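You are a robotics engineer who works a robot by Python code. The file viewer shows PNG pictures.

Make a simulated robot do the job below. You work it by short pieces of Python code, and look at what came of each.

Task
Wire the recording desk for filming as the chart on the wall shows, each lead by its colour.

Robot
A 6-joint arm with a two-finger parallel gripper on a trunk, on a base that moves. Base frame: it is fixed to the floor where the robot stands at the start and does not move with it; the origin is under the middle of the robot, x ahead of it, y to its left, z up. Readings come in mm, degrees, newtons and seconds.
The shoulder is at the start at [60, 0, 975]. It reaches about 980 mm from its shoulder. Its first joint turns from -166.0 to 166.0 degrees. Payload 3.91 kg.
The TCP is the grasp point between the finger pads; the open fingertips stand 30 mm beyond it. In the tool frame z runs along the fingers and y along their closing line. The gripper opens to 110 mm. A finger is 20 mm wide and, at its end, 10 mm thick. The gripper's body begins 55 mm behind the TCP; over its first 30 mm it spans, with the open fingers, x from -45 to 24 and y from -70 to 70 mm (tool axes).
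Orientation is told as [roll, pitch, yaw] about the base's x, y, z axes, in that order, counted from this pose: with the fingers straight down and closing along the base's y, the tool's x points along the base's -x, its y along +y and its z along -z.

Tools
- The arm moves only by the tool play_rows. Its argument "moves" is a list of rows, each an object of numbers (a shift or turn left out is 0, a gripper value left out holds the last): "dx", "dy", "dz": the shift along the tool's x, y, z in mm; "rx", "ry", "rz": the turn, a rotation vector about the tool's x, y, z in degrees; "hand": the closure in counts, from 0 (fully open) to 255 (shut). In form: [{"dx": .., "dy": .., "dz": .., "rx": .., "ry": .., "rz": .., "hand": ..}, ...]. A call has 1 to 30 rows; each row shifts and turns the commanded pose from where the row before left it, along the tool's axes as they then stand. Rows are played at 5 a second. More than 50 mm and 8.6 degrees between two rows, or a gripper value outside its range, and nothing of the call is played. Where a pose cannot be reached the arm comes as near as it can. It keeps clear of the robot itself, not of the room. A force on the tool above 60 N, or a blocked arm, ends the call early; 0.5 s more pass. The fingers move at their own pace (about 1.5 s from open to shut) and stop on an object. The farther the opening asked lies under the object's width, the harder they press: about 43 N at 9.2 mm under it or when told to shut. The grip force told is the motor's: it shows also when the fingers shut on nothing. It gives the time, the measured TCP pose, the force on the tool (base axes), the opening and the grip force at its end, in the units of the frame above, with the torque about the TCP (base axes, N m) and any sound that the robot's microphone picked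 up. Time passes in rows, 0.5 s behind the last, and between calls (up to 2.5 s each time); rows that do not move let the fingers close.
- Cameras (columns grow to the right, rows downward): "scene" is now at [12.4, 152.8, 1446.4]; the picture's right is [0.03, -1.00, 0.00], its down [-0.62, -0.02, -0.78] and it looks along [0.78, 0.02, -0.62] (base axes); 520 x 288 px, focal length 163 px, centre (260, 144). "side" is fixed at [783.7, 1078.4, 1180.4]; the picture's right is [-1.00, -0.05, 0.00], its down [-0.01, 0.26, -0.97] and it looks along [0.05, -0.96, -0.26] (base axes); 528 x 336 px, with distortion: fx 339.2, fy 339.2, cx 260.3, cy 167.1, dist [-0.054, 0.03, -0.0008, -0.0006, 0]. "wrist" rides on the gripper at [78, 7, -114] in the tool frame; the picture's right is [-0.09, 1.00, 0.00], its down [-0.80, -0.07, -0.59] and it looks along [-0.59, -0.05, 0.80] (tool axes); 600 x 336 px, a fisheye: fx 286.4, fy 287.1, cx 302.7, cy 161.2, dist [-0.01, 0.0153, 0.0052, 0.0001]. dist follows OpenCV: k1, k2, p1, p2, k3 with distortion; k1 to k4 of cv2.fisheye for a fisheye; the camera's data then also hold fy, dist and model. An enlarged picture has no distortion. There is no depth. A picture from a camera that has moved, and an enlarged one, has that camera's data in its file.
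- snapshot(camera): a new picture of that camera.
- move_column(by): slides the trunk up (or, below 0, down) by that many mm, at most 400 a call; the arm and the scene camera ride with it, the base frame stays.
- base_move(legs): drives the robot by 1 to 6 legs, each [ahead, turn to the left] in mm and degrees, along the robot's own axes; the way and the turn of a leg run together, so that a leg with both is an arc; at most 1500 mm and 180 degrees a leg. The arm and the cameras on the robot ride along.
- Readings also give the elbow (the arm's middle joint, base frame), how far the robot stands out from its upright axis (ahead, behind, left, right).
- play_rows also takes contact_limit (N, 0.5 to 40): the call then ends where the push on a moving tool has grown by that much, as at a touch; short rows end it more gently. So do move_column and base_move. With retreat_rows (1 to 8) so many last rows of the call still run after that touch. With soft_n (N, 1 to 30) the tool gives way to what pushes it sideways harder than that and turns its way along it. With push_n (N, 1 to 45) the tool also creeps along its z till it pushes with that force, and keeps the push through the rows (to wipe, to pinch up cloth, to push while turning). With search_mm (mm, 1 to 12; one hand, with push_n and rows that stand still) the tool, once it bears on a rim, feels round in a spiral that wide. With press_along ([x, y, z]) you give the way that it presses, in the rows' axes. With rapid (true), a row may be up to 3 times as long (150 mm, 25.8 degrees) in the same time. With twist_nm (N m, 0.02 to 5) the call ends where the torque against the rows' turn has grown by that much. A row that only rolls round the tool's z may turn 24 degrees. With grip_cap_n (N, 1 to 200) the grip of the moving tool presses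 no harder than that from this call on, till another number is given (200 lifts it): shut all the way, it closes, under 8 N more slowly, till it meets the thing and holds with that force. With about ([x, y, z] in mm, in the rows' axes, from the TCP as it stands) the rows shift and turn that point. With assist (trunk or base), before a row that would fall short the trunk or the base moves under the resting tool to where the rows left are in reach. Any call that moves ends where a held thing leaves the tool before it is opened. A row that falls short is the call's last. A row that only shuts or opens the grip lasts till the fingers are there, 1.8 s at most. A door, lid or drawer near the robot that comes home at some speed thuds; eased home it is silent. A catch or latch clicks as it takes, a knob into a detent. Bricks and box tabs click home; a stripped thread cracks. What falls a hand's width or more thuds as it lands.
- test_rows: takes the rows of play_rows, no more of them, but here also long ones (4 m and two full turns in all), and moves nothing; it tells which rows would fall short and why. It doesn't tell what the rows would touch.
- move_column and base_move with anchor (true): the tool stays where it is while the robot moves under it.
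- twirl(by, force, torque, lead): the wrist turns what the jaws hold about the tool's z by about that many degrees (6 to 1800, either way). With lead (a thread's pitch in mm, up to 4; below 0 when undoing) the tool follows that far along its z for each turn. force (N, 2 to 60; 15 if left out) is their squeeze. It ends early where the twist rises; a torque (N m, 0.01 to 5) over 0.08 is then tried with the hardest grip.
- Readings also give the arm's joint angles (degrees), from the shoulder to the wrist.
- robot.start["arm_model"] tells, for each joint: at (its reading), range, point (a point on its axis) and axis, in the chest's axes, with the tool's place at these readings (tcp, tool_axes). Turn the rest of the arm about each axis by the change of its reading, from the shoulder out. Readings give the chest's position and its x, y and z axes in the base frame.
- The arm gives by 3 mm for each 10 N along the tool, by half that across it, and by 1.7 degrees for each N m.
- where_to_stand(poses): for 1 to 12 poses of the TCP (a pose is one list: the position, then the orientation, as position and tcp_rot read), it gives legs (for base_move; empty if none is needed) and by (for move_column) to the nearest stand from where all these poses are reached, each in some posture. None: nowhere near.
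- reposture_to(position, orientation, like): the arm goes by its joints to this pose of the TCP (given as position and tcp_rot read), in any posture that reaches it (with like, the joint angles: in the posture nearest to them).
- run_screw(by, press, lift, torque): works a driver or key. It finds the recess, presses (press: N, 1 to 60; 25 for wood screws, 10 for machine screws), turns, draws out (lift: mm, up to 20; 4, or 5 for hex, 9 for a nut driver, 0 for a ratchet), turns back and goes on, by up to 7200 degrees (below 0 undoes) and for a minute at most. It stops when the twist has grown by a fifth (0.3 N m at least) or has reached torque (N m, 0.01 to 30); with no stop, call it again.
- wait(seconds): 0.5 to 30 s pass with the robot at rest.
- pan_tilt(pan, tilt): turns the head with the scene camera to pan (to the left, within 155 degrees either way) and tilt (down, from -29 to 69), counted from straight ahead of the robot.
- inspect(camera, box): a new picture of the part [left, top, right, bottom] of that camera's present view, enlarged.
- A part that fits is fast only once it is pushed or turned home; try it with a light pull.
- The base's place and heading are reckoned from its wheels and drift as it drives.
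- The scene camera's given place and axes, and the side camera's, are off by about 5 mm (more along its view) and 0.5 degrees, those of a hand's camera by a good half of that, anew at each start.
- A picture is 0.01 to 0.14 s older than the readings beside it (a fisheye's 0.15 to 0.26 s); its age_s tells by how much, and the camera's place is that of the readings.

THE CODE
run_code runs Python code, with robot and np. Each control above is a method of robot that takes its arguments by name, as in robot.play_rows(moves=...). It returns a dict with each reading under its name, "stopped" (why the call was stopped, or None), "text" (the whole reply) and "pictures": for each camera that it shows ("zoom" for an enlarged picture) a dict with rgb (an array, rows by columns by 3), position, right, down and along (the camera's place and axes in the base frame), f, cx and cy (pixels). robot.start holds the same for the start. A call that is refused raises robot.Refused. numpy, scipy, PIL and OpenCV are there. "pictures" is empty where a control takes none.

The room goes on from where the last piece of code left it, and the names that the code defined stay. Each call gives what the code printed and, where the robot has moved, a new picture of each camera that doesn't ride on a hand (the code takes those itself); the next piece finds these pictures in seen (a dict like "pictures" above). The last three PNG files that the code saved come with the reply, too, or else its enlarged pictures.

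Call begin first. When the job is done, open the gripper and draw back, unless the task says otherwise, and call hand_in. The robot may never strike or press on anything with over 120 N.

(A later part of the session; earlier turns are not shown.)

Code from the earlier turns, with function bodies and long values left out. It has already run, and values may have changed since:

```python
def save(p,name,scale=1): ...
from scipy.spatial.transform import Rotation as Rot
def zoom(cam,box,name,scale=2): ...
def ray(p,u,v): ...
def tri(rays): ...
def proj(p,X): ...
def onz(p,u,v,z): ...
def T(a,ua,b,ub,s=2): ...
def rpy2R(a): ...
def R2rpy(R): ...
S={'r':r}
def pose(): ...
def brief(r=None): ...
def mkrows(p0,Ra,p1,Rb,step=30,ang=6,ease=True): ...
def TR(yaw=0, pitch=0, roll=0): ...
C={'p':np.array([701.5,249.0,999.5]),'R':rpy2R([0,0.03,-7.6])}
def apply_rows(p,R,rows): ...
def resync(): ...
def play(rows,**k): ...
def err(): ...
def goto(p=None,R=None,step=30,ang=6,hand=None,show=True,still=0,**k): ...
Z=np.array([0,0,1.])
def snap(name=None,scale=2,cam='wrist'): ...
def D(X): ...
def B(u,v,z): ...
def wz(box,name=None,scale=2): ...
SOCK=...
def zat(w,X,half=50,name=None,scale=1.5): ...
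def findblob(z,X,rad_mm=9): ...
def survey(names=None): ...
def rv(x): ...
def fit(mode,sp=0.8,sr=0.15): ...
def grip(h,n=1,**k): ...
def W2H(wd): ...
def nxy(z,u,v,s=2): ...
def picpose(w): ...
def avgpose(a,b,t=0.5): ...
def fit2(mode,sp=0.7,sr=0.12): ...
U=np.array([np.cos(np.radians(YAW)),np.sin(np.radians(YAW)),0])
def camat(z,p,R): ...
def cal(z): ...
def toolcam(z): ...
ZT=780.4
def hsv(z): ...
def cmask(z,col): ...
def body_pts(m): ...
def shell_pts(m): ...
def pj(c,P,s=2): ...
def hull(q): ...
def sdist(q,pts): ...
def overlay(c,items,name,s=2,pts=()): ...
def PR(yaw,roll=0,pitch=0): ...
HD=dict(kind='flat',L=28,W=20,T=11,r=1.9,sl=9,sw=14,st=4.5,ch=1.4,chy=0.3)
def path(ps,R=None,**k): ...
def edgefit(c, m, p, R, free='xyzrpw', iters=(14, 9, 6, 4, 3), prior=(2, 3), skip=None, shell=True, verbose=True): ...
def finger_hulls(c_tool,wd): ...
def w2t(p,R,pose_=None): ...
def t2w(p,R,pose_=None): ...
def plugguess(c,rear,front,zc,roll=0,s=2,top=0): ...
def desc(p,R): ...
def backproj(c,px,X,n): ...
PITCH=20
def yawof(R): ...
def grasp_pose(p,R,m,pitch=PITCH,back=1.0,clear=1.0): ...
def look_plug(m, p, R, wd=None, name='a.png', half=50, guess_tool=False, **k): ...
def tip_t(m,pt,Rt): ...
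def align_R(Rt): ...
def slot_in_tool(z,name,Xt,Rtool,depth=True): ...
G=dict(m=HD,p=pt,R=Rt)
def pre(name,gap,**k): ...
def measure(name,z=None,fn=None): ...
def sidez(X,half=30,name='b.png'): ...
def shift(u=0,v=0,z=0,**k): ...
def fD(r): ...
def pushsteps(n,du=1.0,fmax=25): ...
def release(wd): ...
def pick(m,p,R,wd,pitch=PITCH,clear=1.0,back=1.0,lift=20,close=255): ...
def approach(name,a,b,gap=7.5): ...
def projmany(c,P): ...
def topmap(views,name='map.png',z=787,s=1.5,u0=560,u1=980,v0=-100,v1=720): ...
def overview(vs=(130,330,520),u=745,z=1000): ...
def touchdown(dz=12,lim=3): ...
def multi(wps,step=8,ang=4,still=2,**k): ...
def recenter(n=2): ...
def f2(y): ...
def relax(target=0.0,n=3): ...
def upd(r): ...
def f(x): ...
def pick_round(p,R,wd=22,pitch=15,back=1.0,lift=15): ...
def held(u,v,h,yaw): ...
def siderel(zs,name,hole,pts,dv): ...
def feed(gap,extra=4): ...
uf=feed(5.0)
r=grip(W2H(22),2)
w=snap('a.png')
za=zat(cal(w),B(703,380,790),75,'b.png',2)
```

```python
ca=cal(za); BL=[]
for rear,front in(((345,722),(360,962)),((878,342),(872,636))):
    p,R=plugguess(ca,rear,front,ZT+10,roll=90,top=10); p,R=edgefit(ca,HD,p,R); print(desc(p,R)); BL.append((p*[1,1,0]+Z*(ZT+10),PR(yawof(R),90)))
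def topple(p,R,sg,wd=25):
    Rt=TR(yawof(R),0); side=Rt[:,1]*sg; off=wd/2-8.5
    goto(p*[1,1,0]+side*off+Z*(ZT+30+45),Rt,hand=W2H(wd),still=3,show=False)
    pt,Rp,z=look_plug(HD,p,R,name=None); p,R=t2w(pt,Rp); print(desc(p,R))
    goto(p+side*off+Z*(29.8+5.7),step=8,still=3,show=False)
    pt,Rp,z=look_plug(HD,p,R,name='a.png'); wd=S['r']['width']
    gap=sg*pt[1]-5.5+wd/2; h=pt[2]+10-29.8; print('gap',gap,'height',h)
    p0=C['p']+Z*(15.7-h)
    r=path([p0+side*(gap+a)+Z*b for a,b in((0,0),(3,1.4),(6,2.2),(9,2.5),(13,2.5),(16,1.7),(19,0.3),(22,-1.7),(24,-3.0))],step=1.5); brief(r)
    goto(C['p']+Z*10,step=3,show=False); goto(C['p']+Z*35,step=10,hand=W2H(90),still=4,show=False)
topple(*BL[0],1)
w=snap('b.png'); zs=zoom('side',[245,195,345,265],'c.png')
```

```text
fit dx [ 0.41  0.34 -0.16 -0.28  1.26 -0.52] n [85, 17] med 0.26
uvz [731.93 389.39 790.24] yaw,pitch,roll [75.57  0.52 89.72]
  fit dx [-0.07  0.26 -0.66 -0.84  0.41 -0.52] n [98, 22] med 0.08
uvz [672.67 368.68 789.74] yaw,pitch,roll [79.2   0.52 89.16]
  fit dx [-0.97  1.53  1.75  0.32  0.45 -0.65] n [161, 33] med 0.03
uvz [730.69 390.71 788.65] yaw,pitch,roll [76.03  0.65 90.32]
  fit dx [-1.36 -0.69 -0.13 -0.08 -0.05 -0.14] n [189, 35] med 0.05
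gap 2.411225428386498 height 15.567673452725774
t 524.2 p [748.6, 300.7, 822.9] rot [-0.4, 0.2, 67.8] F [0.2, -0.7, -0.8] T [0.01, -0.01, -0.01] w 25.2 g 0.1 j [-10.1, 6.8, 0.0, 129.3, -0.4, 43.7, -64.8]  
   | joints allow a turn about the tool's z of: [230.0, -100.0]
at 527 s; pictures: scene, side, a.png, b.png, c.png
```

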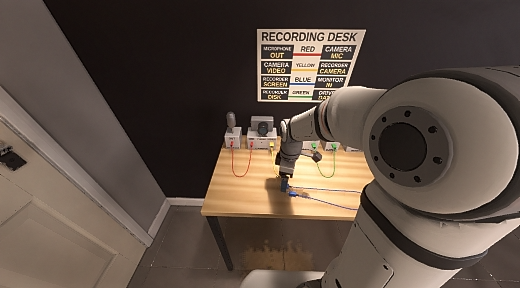

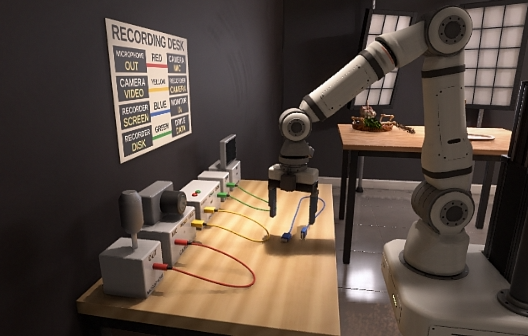

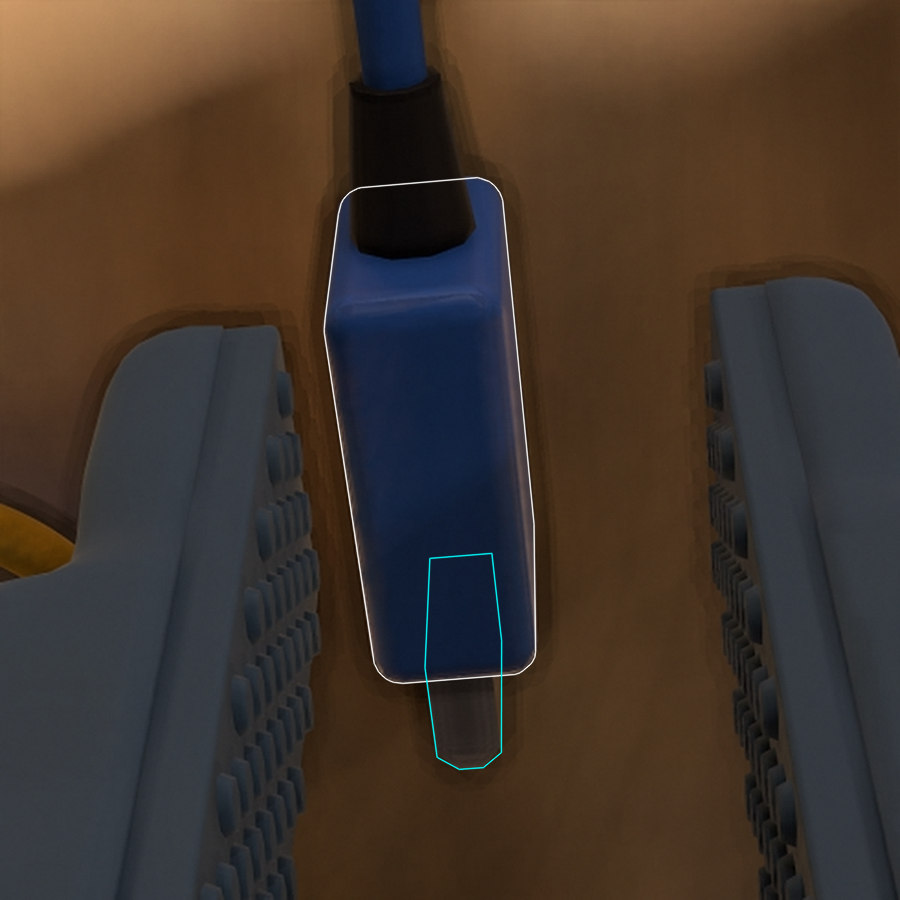

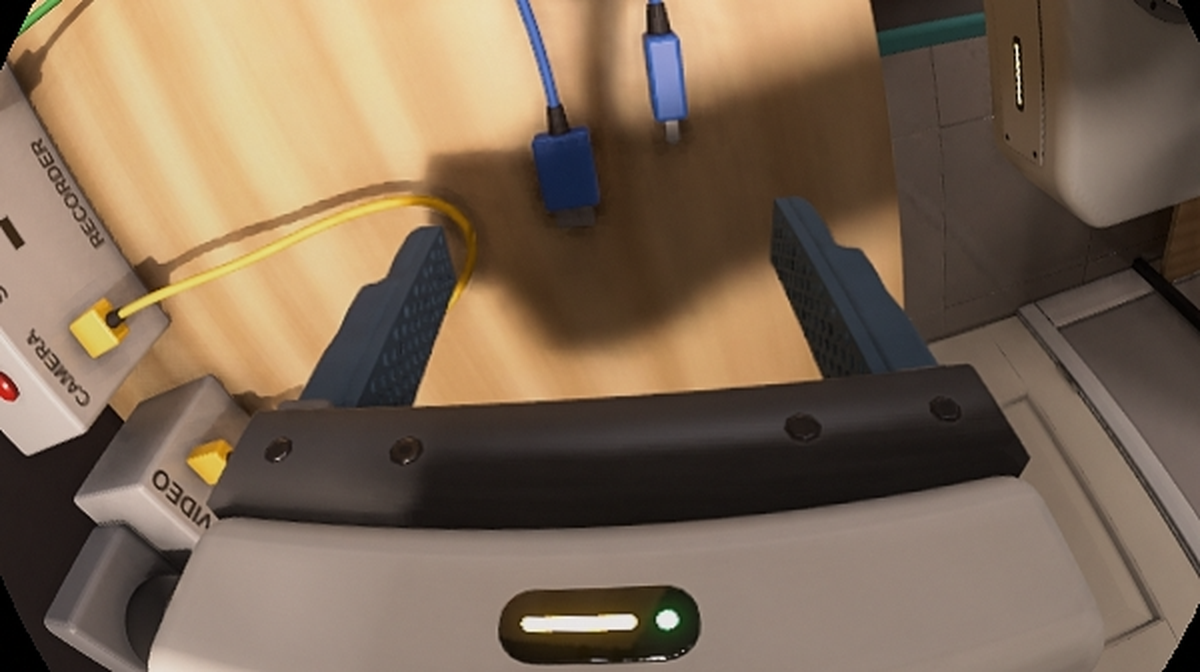

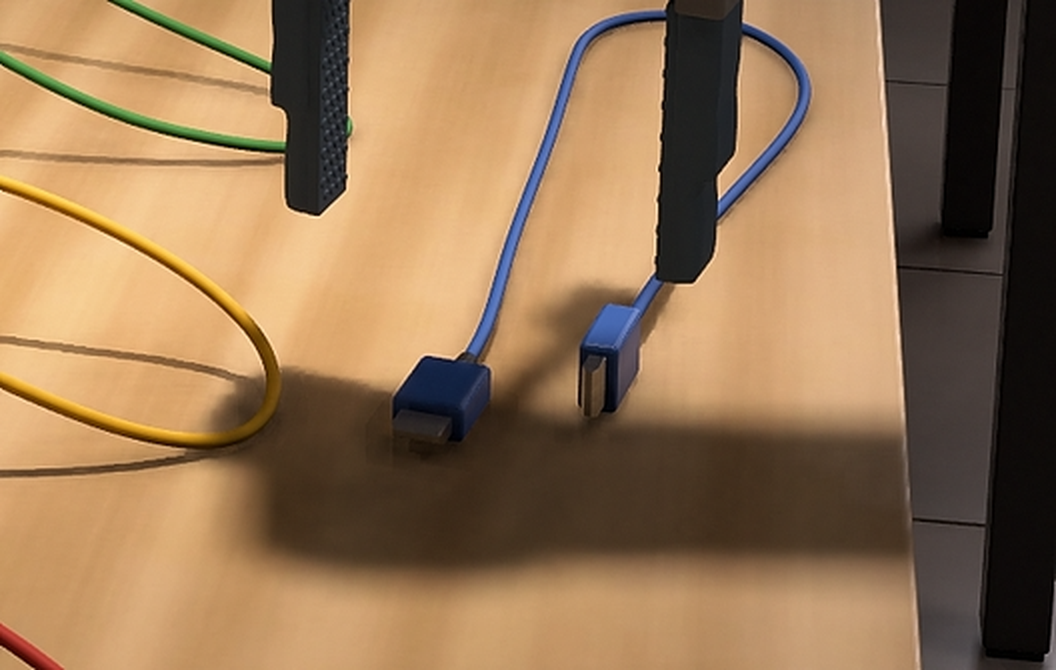

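```python
c=cal(w); p,R=plugguess(c,(562,135),(571,208),ZT+5.5,top=5.5); print(desc(p,R))
gp,gR=grasp_pose(p,R,HD); goto(gp+Z*35,gR,hand=W2H(30),still=3)
pt,Rt,z=look_plug(HD,p,R,name=None,iters=(30,20,14,9,6,4,3),prior=(4,6)); b1=t2w(pt,Rt); print(desc(*b1))
def squareG():
    e=Rot.from_matrix(TR(0,PITCH)@G['R']).as_euler('ZYX',degrees=True); G['R']=TR(0,PITCH).T@PR(0,0,e[1]-0.6); G['p'][1]=0
pick(HD,b1[0],PR(yawof(b1[1])),30,clear=0.6); squareG()
r=multi([held(740,350,90,65),held(785,240,170,35),held(830,100,130,10)],step=10,ang=4); brief(r)
zs=zoom('side',[190,130,350,290],'c.png')
```

```text
uvz [714.9  389.81 785.9 ] yaw,pitch,roll [75.13  0.    0.  ]
t 528.9 p [757.0, 280.7, 849.4] rot [-0.5, -20.0, 67.7] F [-0.7, -0.3, -0.4] T [0.0, 0.03, -0.03] w 29.8 g 0.2 j [3.7, 3.8, 0.0, 130.3, 28.2, 44.9, -98.5]  
   | mean force: [0.21, 0.27, -0.35]
   | joints allow a turn about the tool's z of: [270.0, -70.0]
   err [ 1.1  -0.79  1.58] [-0.18 -0.43  0.  ]
  fit dx [-2.39  1.    2.55  0.28 -0.2   3.6 ] n [178, 41] med 0.5
uvz [714.74 393.07 784.32] yaw,pitch,roll [78.73 -0.21  0.27]
  fit dx [-0.41 -0.46  0.25 -0.01  0.67  0.09] n [195, 42] med 0.47
uvz [715.29 393.45 784.23] yaw,pitch,roll [78.82  0.67 -0.01]
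t 533.6 p [756.6, 283.7, 813.2] rot [0.0, -19.9, 71.0] F [-2.0, 0.5, 3.6] T [0.01, 0.1, -0.03] w 18.6 g 43.0 j [3.3, 8.4, 0.0, 132.0, 31.1, 40.8, -105.6]  
   | mean force: [-2.15, 0.56, 3.36]
   | joints allow a turn about the tool's z of: [270.0, -60.0]
  fit dx [ 0.23  0.02 -0.26 -0.36 -0.14 -0.18] n [82, 43] med 0.05
[-1.21  0.02 28.5 ] uvz [715.2  393.15 804.39] yaw,pitch,roll [78.64  0.53 -0.37]
t 543.8 p [824.6, -10.7, 944.0] rot [-0.3, -20.2, 2.3] F [0.0, 0.0, -0.7] T [0.02, 0.0, 0.01] w 18.6 g 43.7 j [31.0, 13.0, 0.0, 101.6, 16.6, 50.9, -49.6]  
   | mean force: [-0.21, -0.05, -0.51]
   | joints allow a turn about the tool's z of: [220.0, -120.0]
at 544 s; pictures: scene, side, a.png, c.png
```

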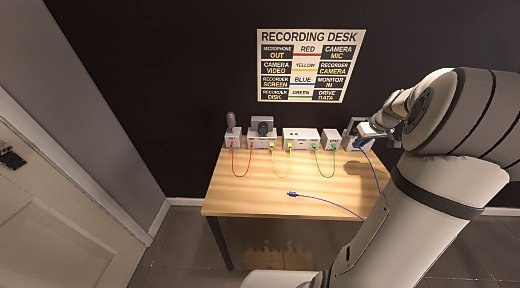

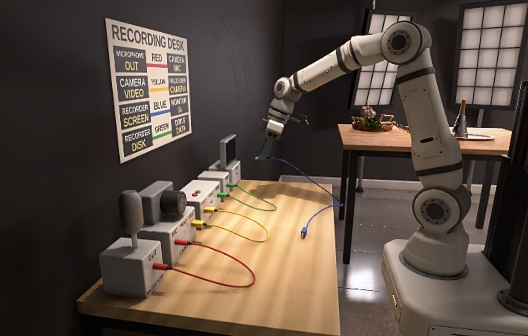

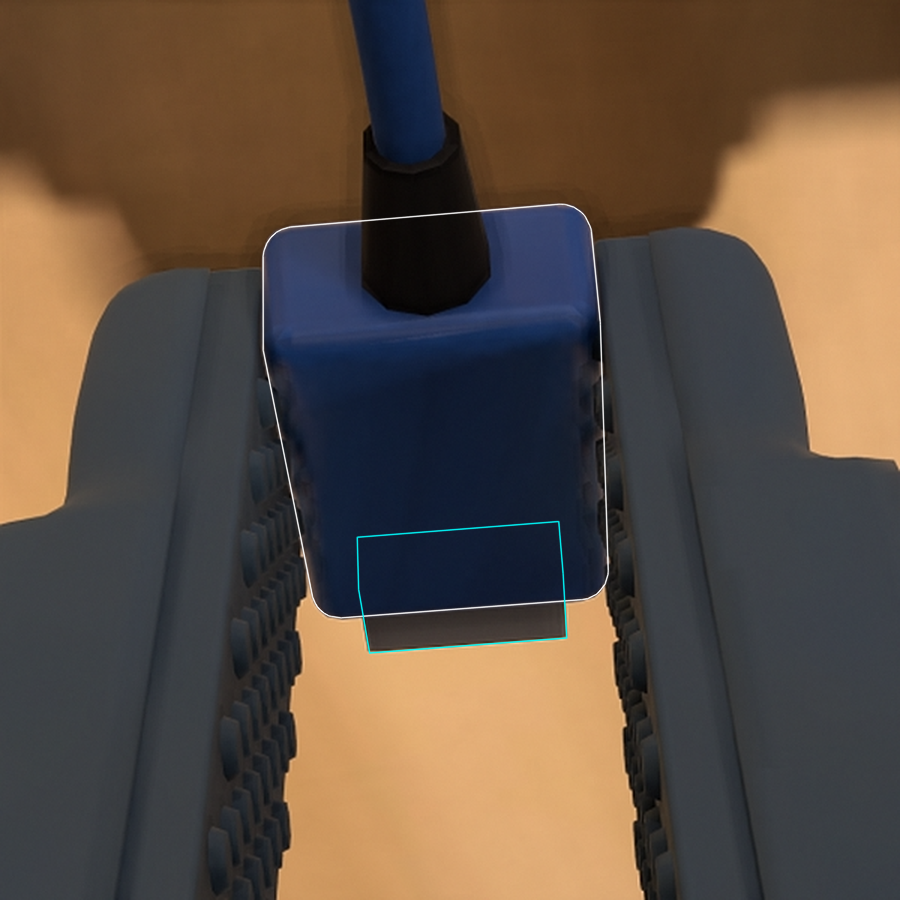

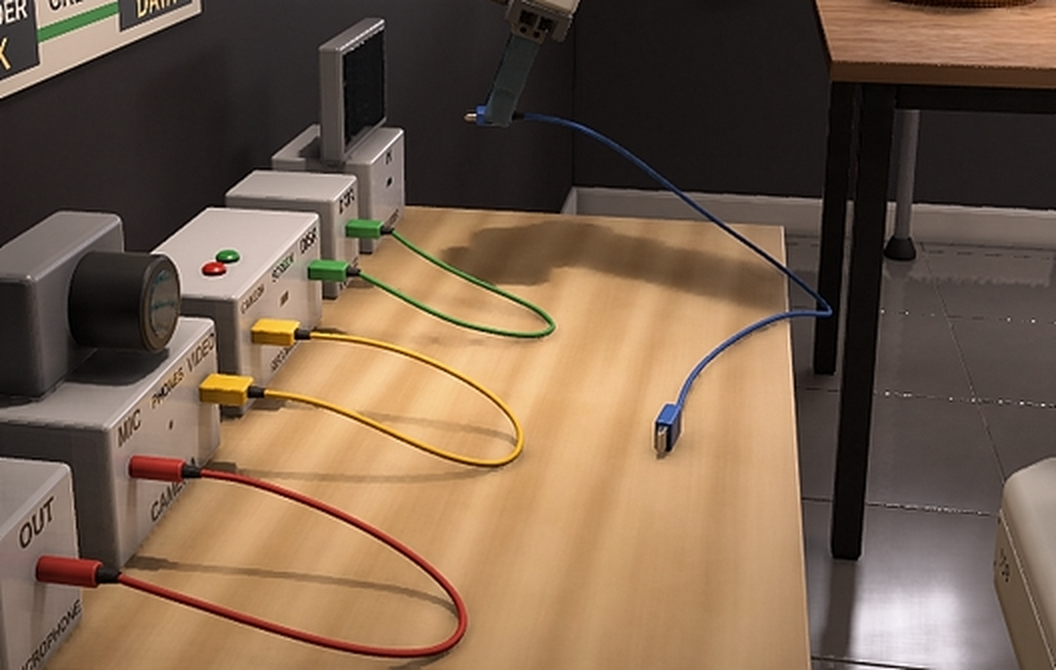

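```python
r=multi([held(860,30,85,3)],step=8,ang=4,still=0)
pre('IN',35,step=8,ang=3,show=False); pre('IN',12,step=5,still=4)
a,b=measure('IN',fn='b.png')
zs=zoom('side',[190,130,350,290],'c.png')
```

```text
t 550.2 p [887.4, -116.3, 859.3] rot [-0.4, -20.2, -7.5] F [0.2, 1.4, -0.8] T [-0.01, 0.03, 0.03] w 18.6 g 43.3 j [34.3, 32.0, 0.0, 86.3, 15.2, 45.6, -43.2]  
   | mean force: [-0.06, 0.02, -0.1]
   | joints allow a turn about the tool's z of: [210.0, -130.0]
   err [-0.85 -0.04  2.34] [-0.41 -0.22 -0.04]
IN slot minus tip (u,v,z): by pose [12.21  1.27 -2.36]  by size [11.8   1.28 -2.08] size 15.22 5.69
at 550 s; pictures: scene, side, b.png, c.png
```

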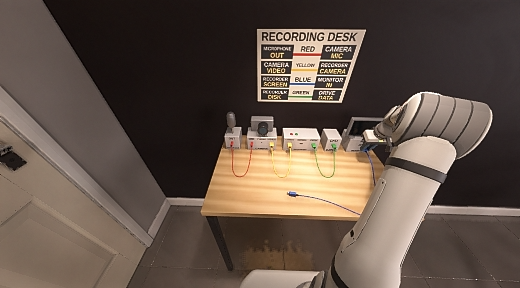

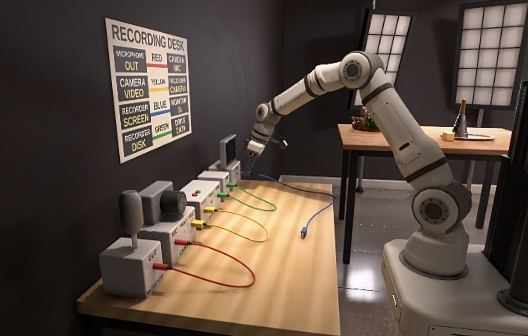

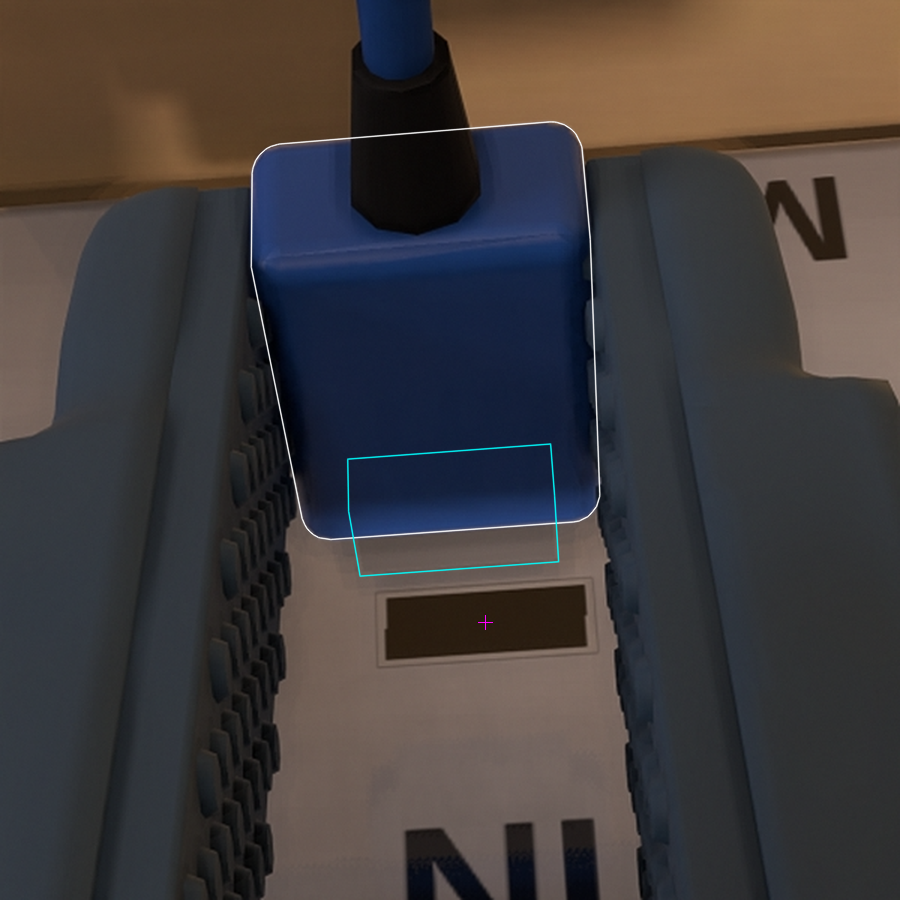

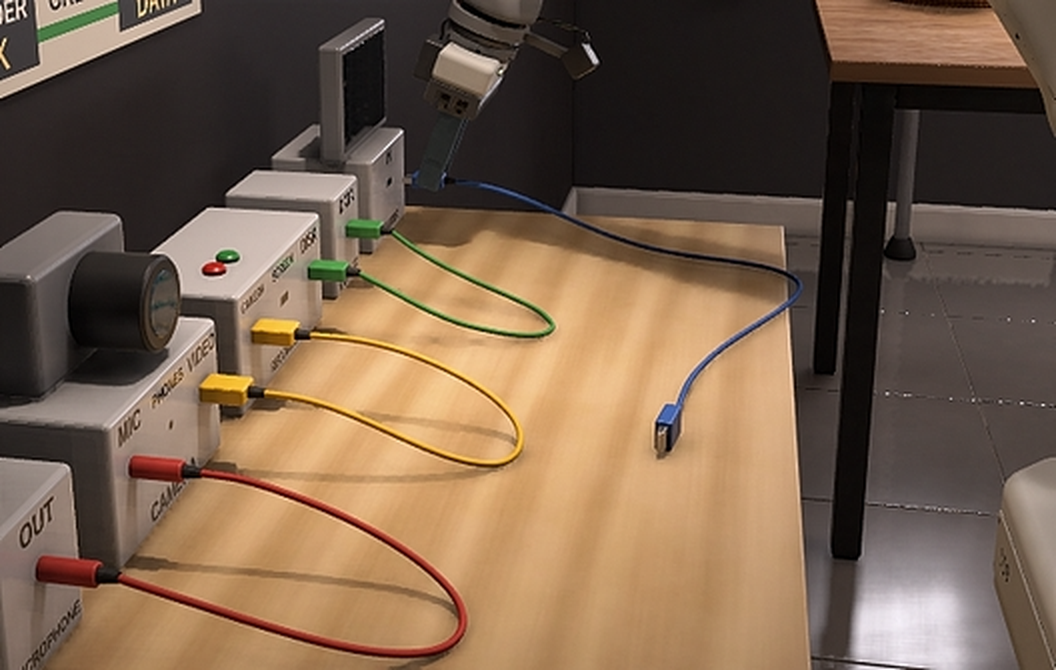

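```python
uf=approach('IN',a,b)
r=pushsteps(4,1.5,12); print('depth',D(r['position'])[0]-uf)
zs=sidez(SOCK['IN']-U*20,20)
```

```text
IN slot minus tip (u,v,z): by pose [ 7.62  1.12 -0.2 ]  by size [ 7.63  1.12 -0.21] size 15.18 5.76
stopped stopped in row 12: the force on the tool changed by as much as was asked; the commanded pose now lies on the row's line, as far along as the tool got depth in 3.034163624967004
0 cmd u 912.5 meas [911.41   2.97 856.4 ] F [-2.45 -0.8  -3.57] T [-0.03  0.18 -0.04] [] 
1 cmd u 914.0 meas [911.83   2.11 856.5 ] F [-4.09 -0.53 -3.97] T [-0.    0.24  0.01] [] 
2 cmd u 915.5 meas [911.74   3.51 857.  ] F [-6.1  -0.18 -2.41] T [0.02 0.2  0.  ] [] 
3 cmd u 917.0 meas [912.13   3.67 857.  ] F [-7.73 -1.4  -2.02] T [-0.07  0.28 -0.07] [] 
depth 4.177261798011273
at 559 s; pictures: scene, side, a.png, b.png
```

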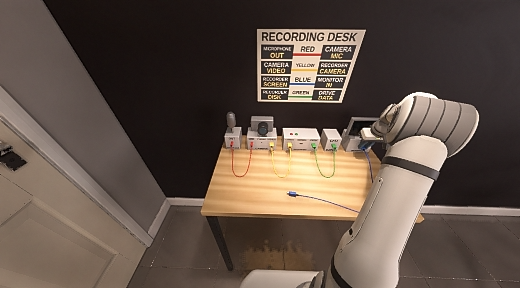

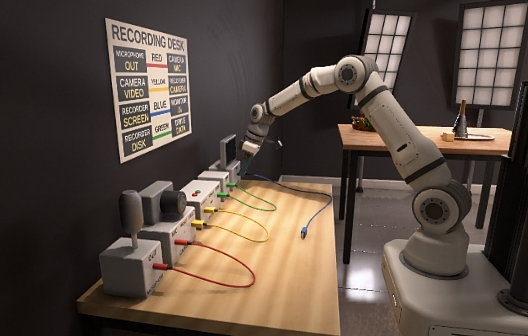

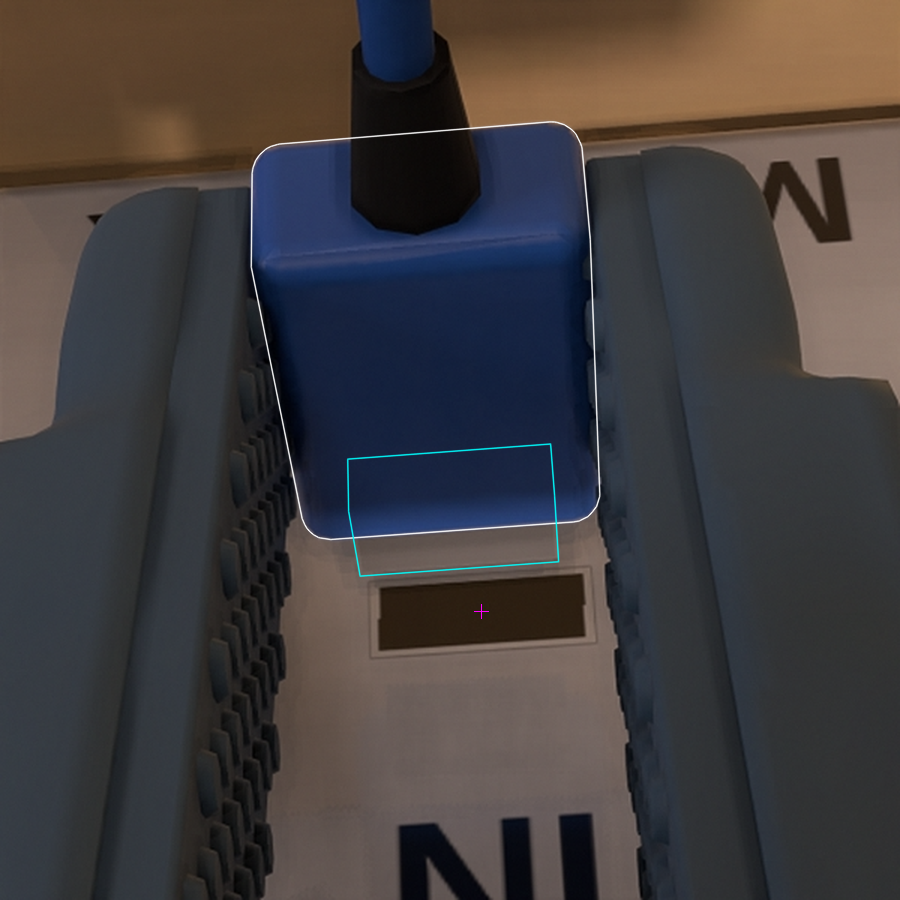

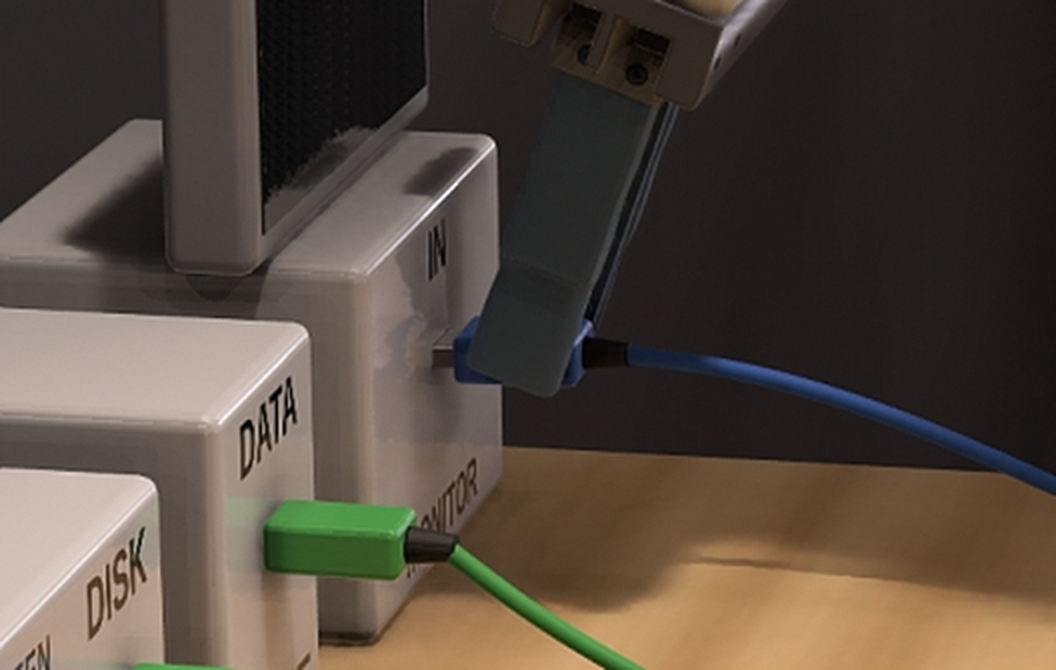

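```python
shift(0,-0.1,-0.6,show=False)
r=pushsteps(11,1.2,15); print('depth',D(r['position'])[0]-uf)
zs=sidez(SOCK['IN']-U*20,20)
```

```text
0 cmd u 918.2 meas [913.66   2.76 857.7 ] F [-9.49 -0.05 -0.51] T [ 0.02  0.26 -0.03] [] 
1 cmd u 919.4 meas [913.87   2.69 857.7 ] F [-10.17   0.31  -0.31] T [ 0.    0.29 -0.03] [] 
2 cmd u 920.6 meas [915.97   2.87 856.9 ] F [-8.16 -0.05 -0.57] T [-0.03  0.26 -0.04] [] 
   >> 562.9 heard: snap
3 cmd u 921.8 meas [917.04   3.11 856.3 ] F [-7.73  0.17 -2.63] T [-0.01  0.26 -0.03] ['heard: snap'] 
4 cmd u 923.0 meas [918.     2.74 857.1 ] F [-11.58   0.5   -3.  ] T [ 0.01  0.36 -0.01] [] 
5 cmd u 924.2 meas [918.     2.74 857.2 ] F [-13.38   0.94  -2.95] T [0.02 0.43 0.03] [] 
6 cmd u 925.4 meas [918.1    2.75 857.3 ] F [-16.22   1.37  -3.18] T [0.04 0.42 0.01] [] 
depth 10.151147794907274
at 566 s; pictures: scene, side, b.png
```

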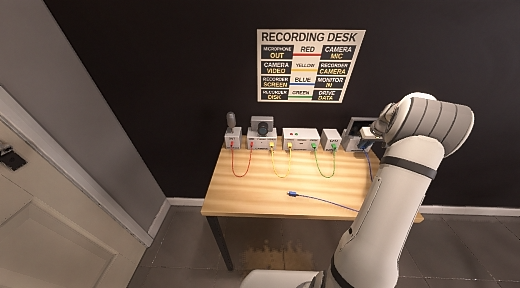

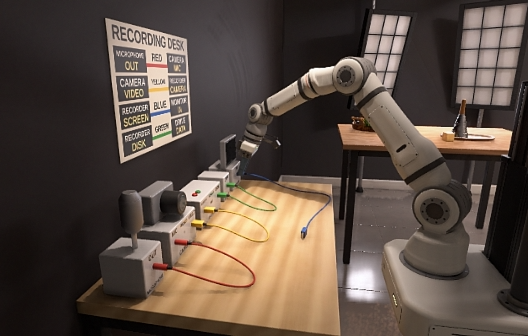

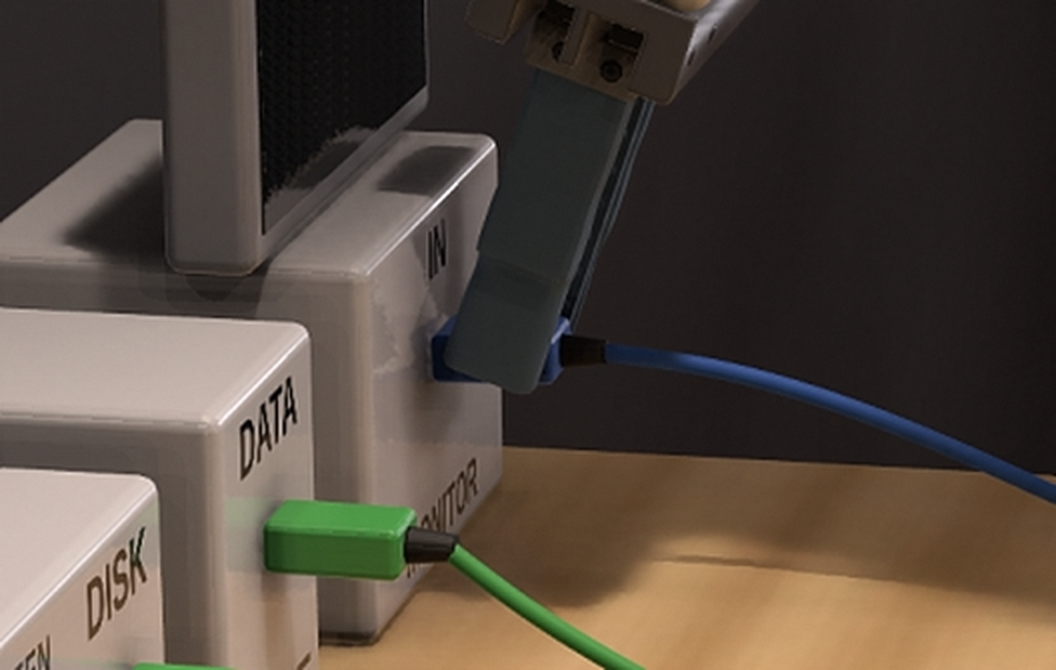

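```python
relax(0); relax(2.5); relax(-1)
release(30)
goto(B(830,40,930),TR(10,10),show=False)
goto(B(690,300,930),TR(70,0),hand=W2H(70),show=False)
goto(B(678,365,875),TR(79,0),still=3); 
w=snap('a.png'); za=zat(cal(w),B(674,368,790),55,'b.png',1.5)
```

```text
relax [-0.97 -2.53 -2.15] [917.68   2.89 856.8 ]
  relax [ 1.67 -2.35 -2.03] [917.57   2.98 856.7 ]
  relax [-0.84 -0.34 -2.14] [917.69   2.8  856.8 ]
open 30.7 [-0.42 -0.12 -0.33]
t 576.2 p [717.8, 272.1, 876.9] rot [-0.5, 0.2, 71.2] F [-0.5, 1.4, -0.3] T [-0.03, 0.01, 0.02] w 69.6 g 0.1 j [-5.6, -2.3, 0.0, 129.7, -0.5, 52.2, -72.6]  
   | mean force: [0.05, 0.46, -0.09]
   | joints allow a turn about the tool's z of: [240.0, -100.0]
   err [-2.52 -0.02  1.9 ] [-0.35 -0.41 -0.2 ]
at 576 s; pictures: scene, side, a.png, b.png
```

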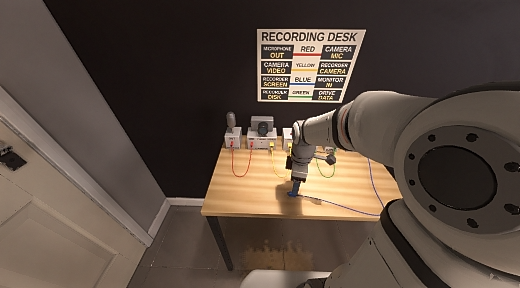

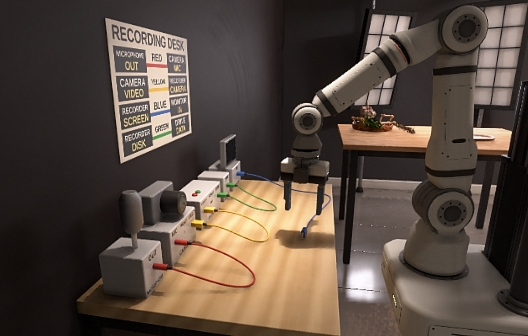

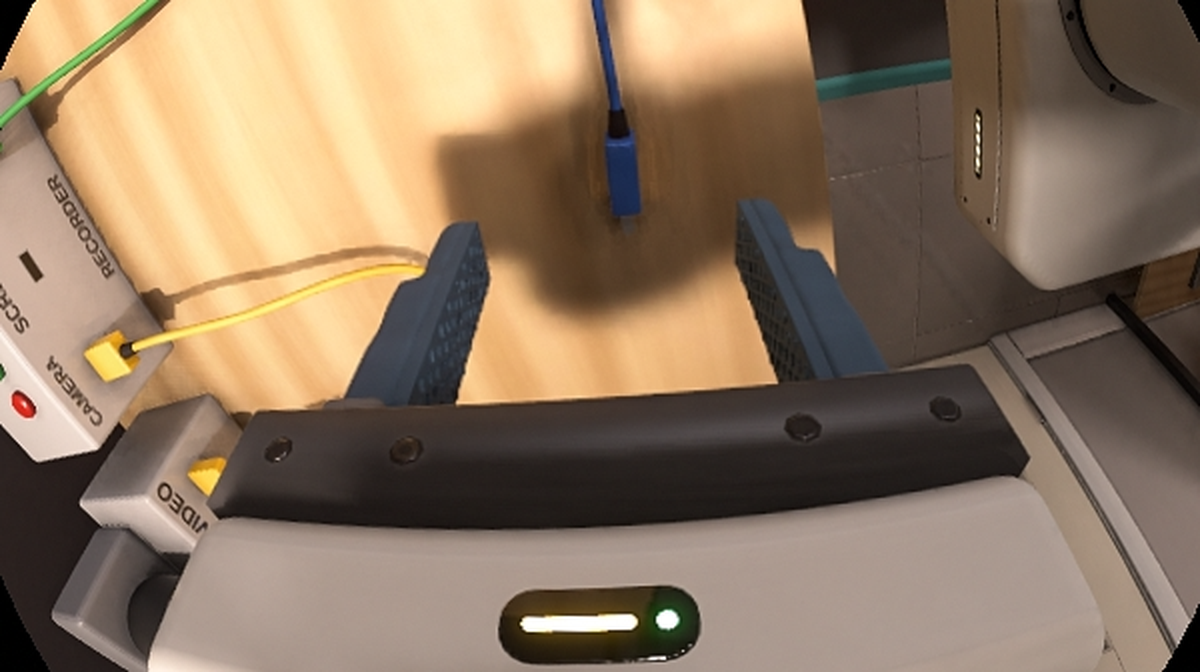

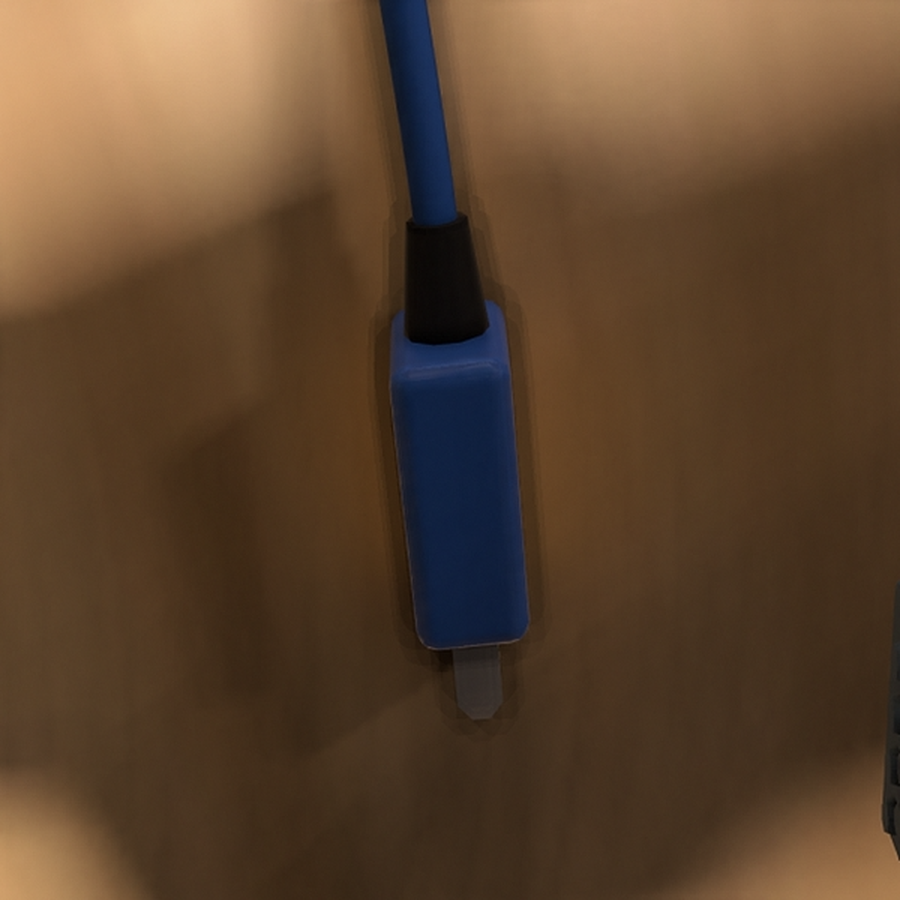

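```python
recenter(2)
ca=cal(za); p,R=plugguess(ca,(450,373),(473,643),ZT+10,roll=90,top=10,s=1.5); p,R=edgefit(ca,HD,p,R); print(desc(p,R))
topple(p*[1,1,0]+Z*(ZT+10),PR(yawof(R),90),-1,wd=40)
w=snap('b.png'); zs=zoom('side',[245,175,355,265],'c.png')
```

```text
recentred by [-2.17  0.38  1.55]
  fit dx [ 0.03 -0.    0.26 -0.39  0.41  1.37] n [130, 28] med 0.06
uvz [672.36 367.39 790.66] yaw,pitch,roll [79.8  -1.36 89.61]
  fit dx [-0.99  1.69  0.18 -0.39  0.05  0.85] n [160, 33] med 0.48
uvz [670.87 368.66 790.22] yaw,pitch,roll [79.85 -0.85 89.61]
  fit dx [-1.81  0.49 -0.6   0.81  0.19  0.09] n [188, 36] med 0.34
gap 2.4088294082244097 height 15.104891169081366
t 584.0 p [752.1, 264.6, 822.3] rot [-0.2, 0.3, 72.1] F [0.5, -0.1, -0.6] T [-0.01, 0.05, -0.01] w 39.8 g 0.0 j [-4.4, 7.3, 0.0, 128.6, -0.5, 43.9, -74.6]  
   | joints allow a turn about the tool's z of: [240.0, -90.0]
at 587 s; pictures: scene, side, a.png, b.png, c.png
```

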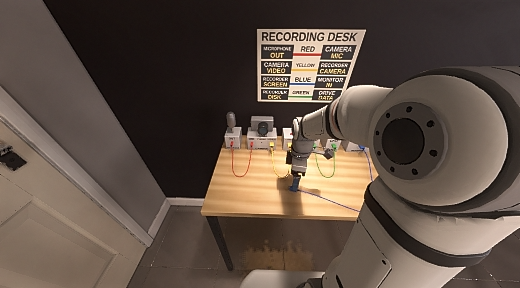

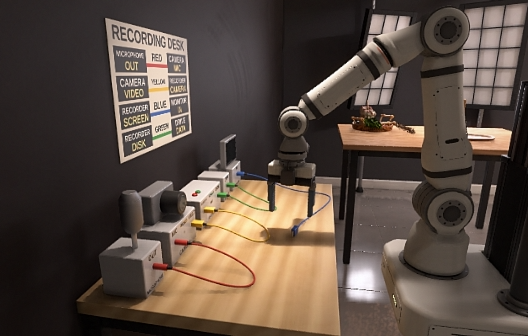

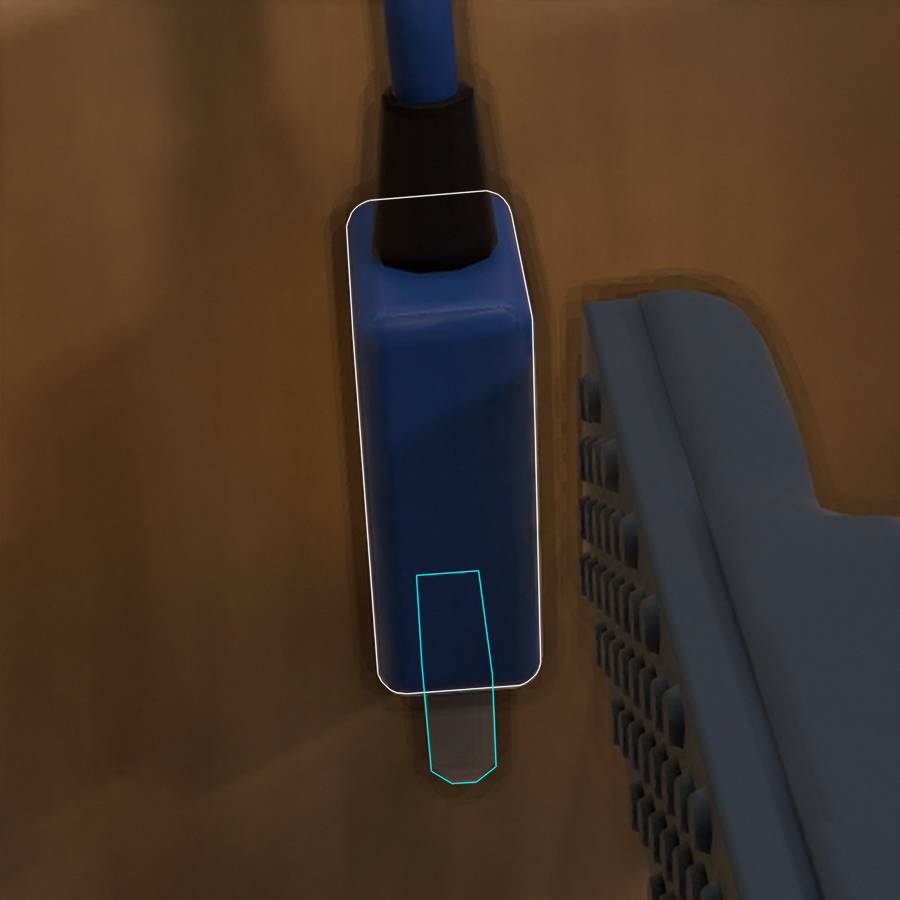

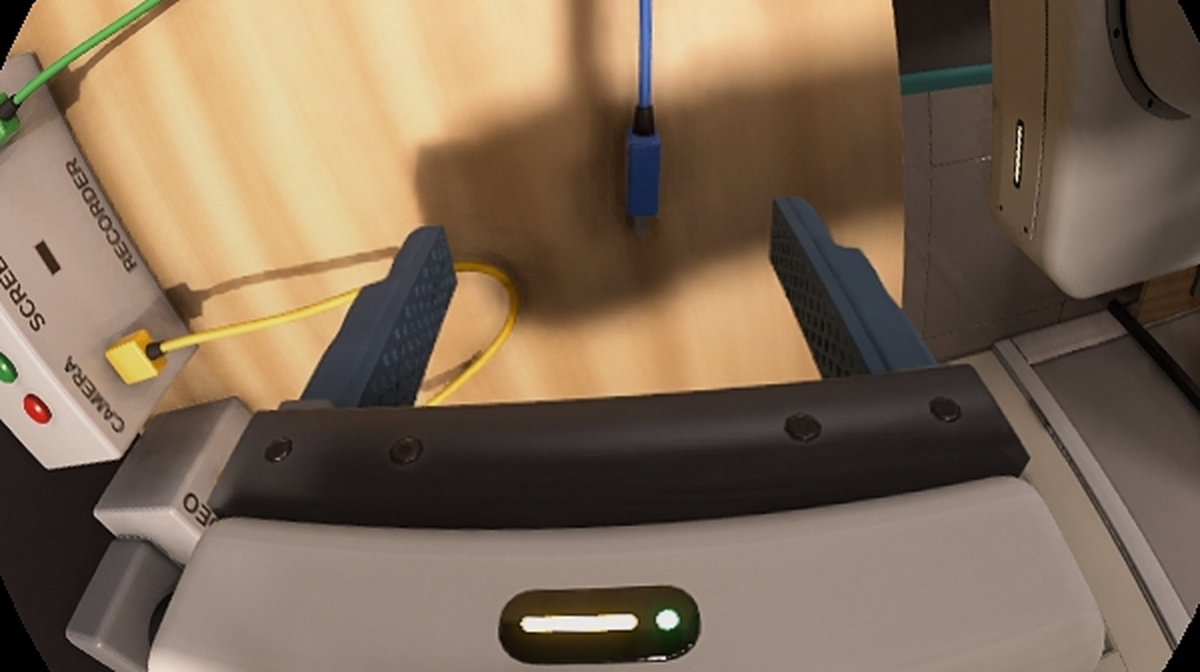

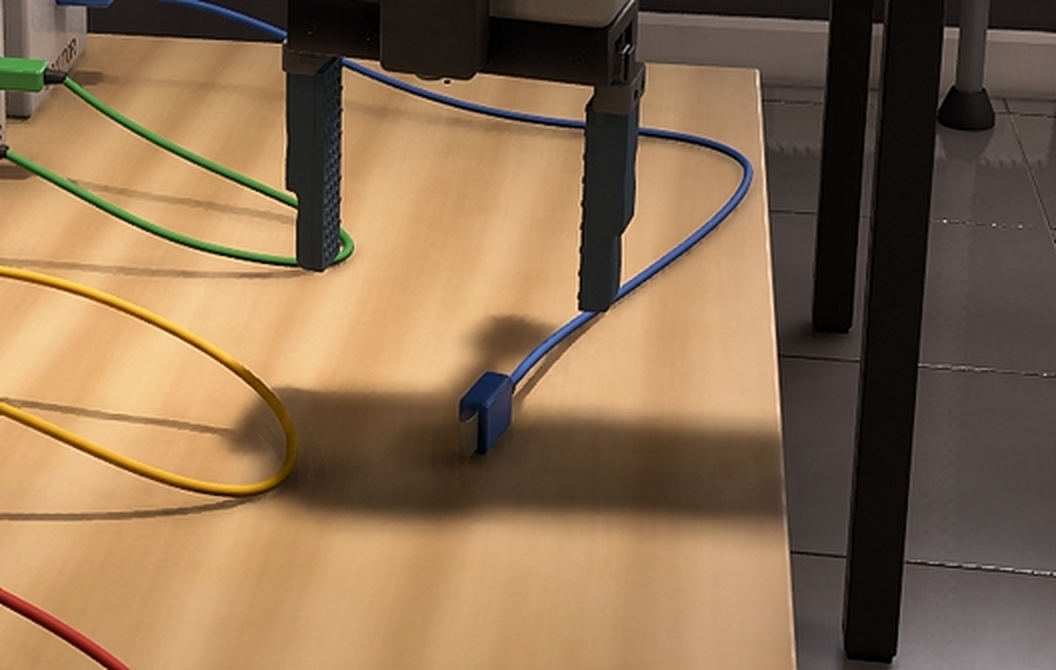

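```python
c=cal(w); p,R=plugguess(c,(645,140),(642,214),ZT+10,roll=90,top=10); z=zat(c,p,55); p,R=edgefit(cal(z),HD,p,R,iters=(24,14,9,6,4,3)); print(desc(p,R))
topple(p*[1,1,0]+Z*(ZT+10),PR(yawof(R),90),1,wd=40)
w=snap('b.png'); zs=zoom('side',[245,175,355,265],'c.png')
```

```text
fit dx [ 0.39  1.55 -0.32 -0.51  0.25  0.68] n [132, 28] med 0.08
uvz [696.61 362.48 790.08] yaw,pitch,roll [74.42 -0.68 89.49]
  fit dx [ 0.33  1.06  0.07  0.31  0.43 -0.66] n [160, 33] med 0.03
uvz [695.51 362.45 790.33] yaw,pitch,roll [74.85  0.65 90.31]
  fit dx [ 0.34  0.19 -1.31 -0.17 -0.13 -0.02] n [189, 36] med 0.03
gap 3.5942025715021977 height 14.394631032153004
t 594.7 p [701.2, 281.6, 822.1] rot [-0.3, 0.3, 66.5] F [0.5, 1.2, -0.2] T [0.01, 0.02, 0.01] w 40.8 g 0.1 j [-7.1, 0.9, 0.0, 136.4, -0.6, 42.5, -66.3]  
   | joints allow a turn about the tool's z of: [240.0, -100.0]
at 598 s; pictures: scene, side, a.png, b.png, c.png
```

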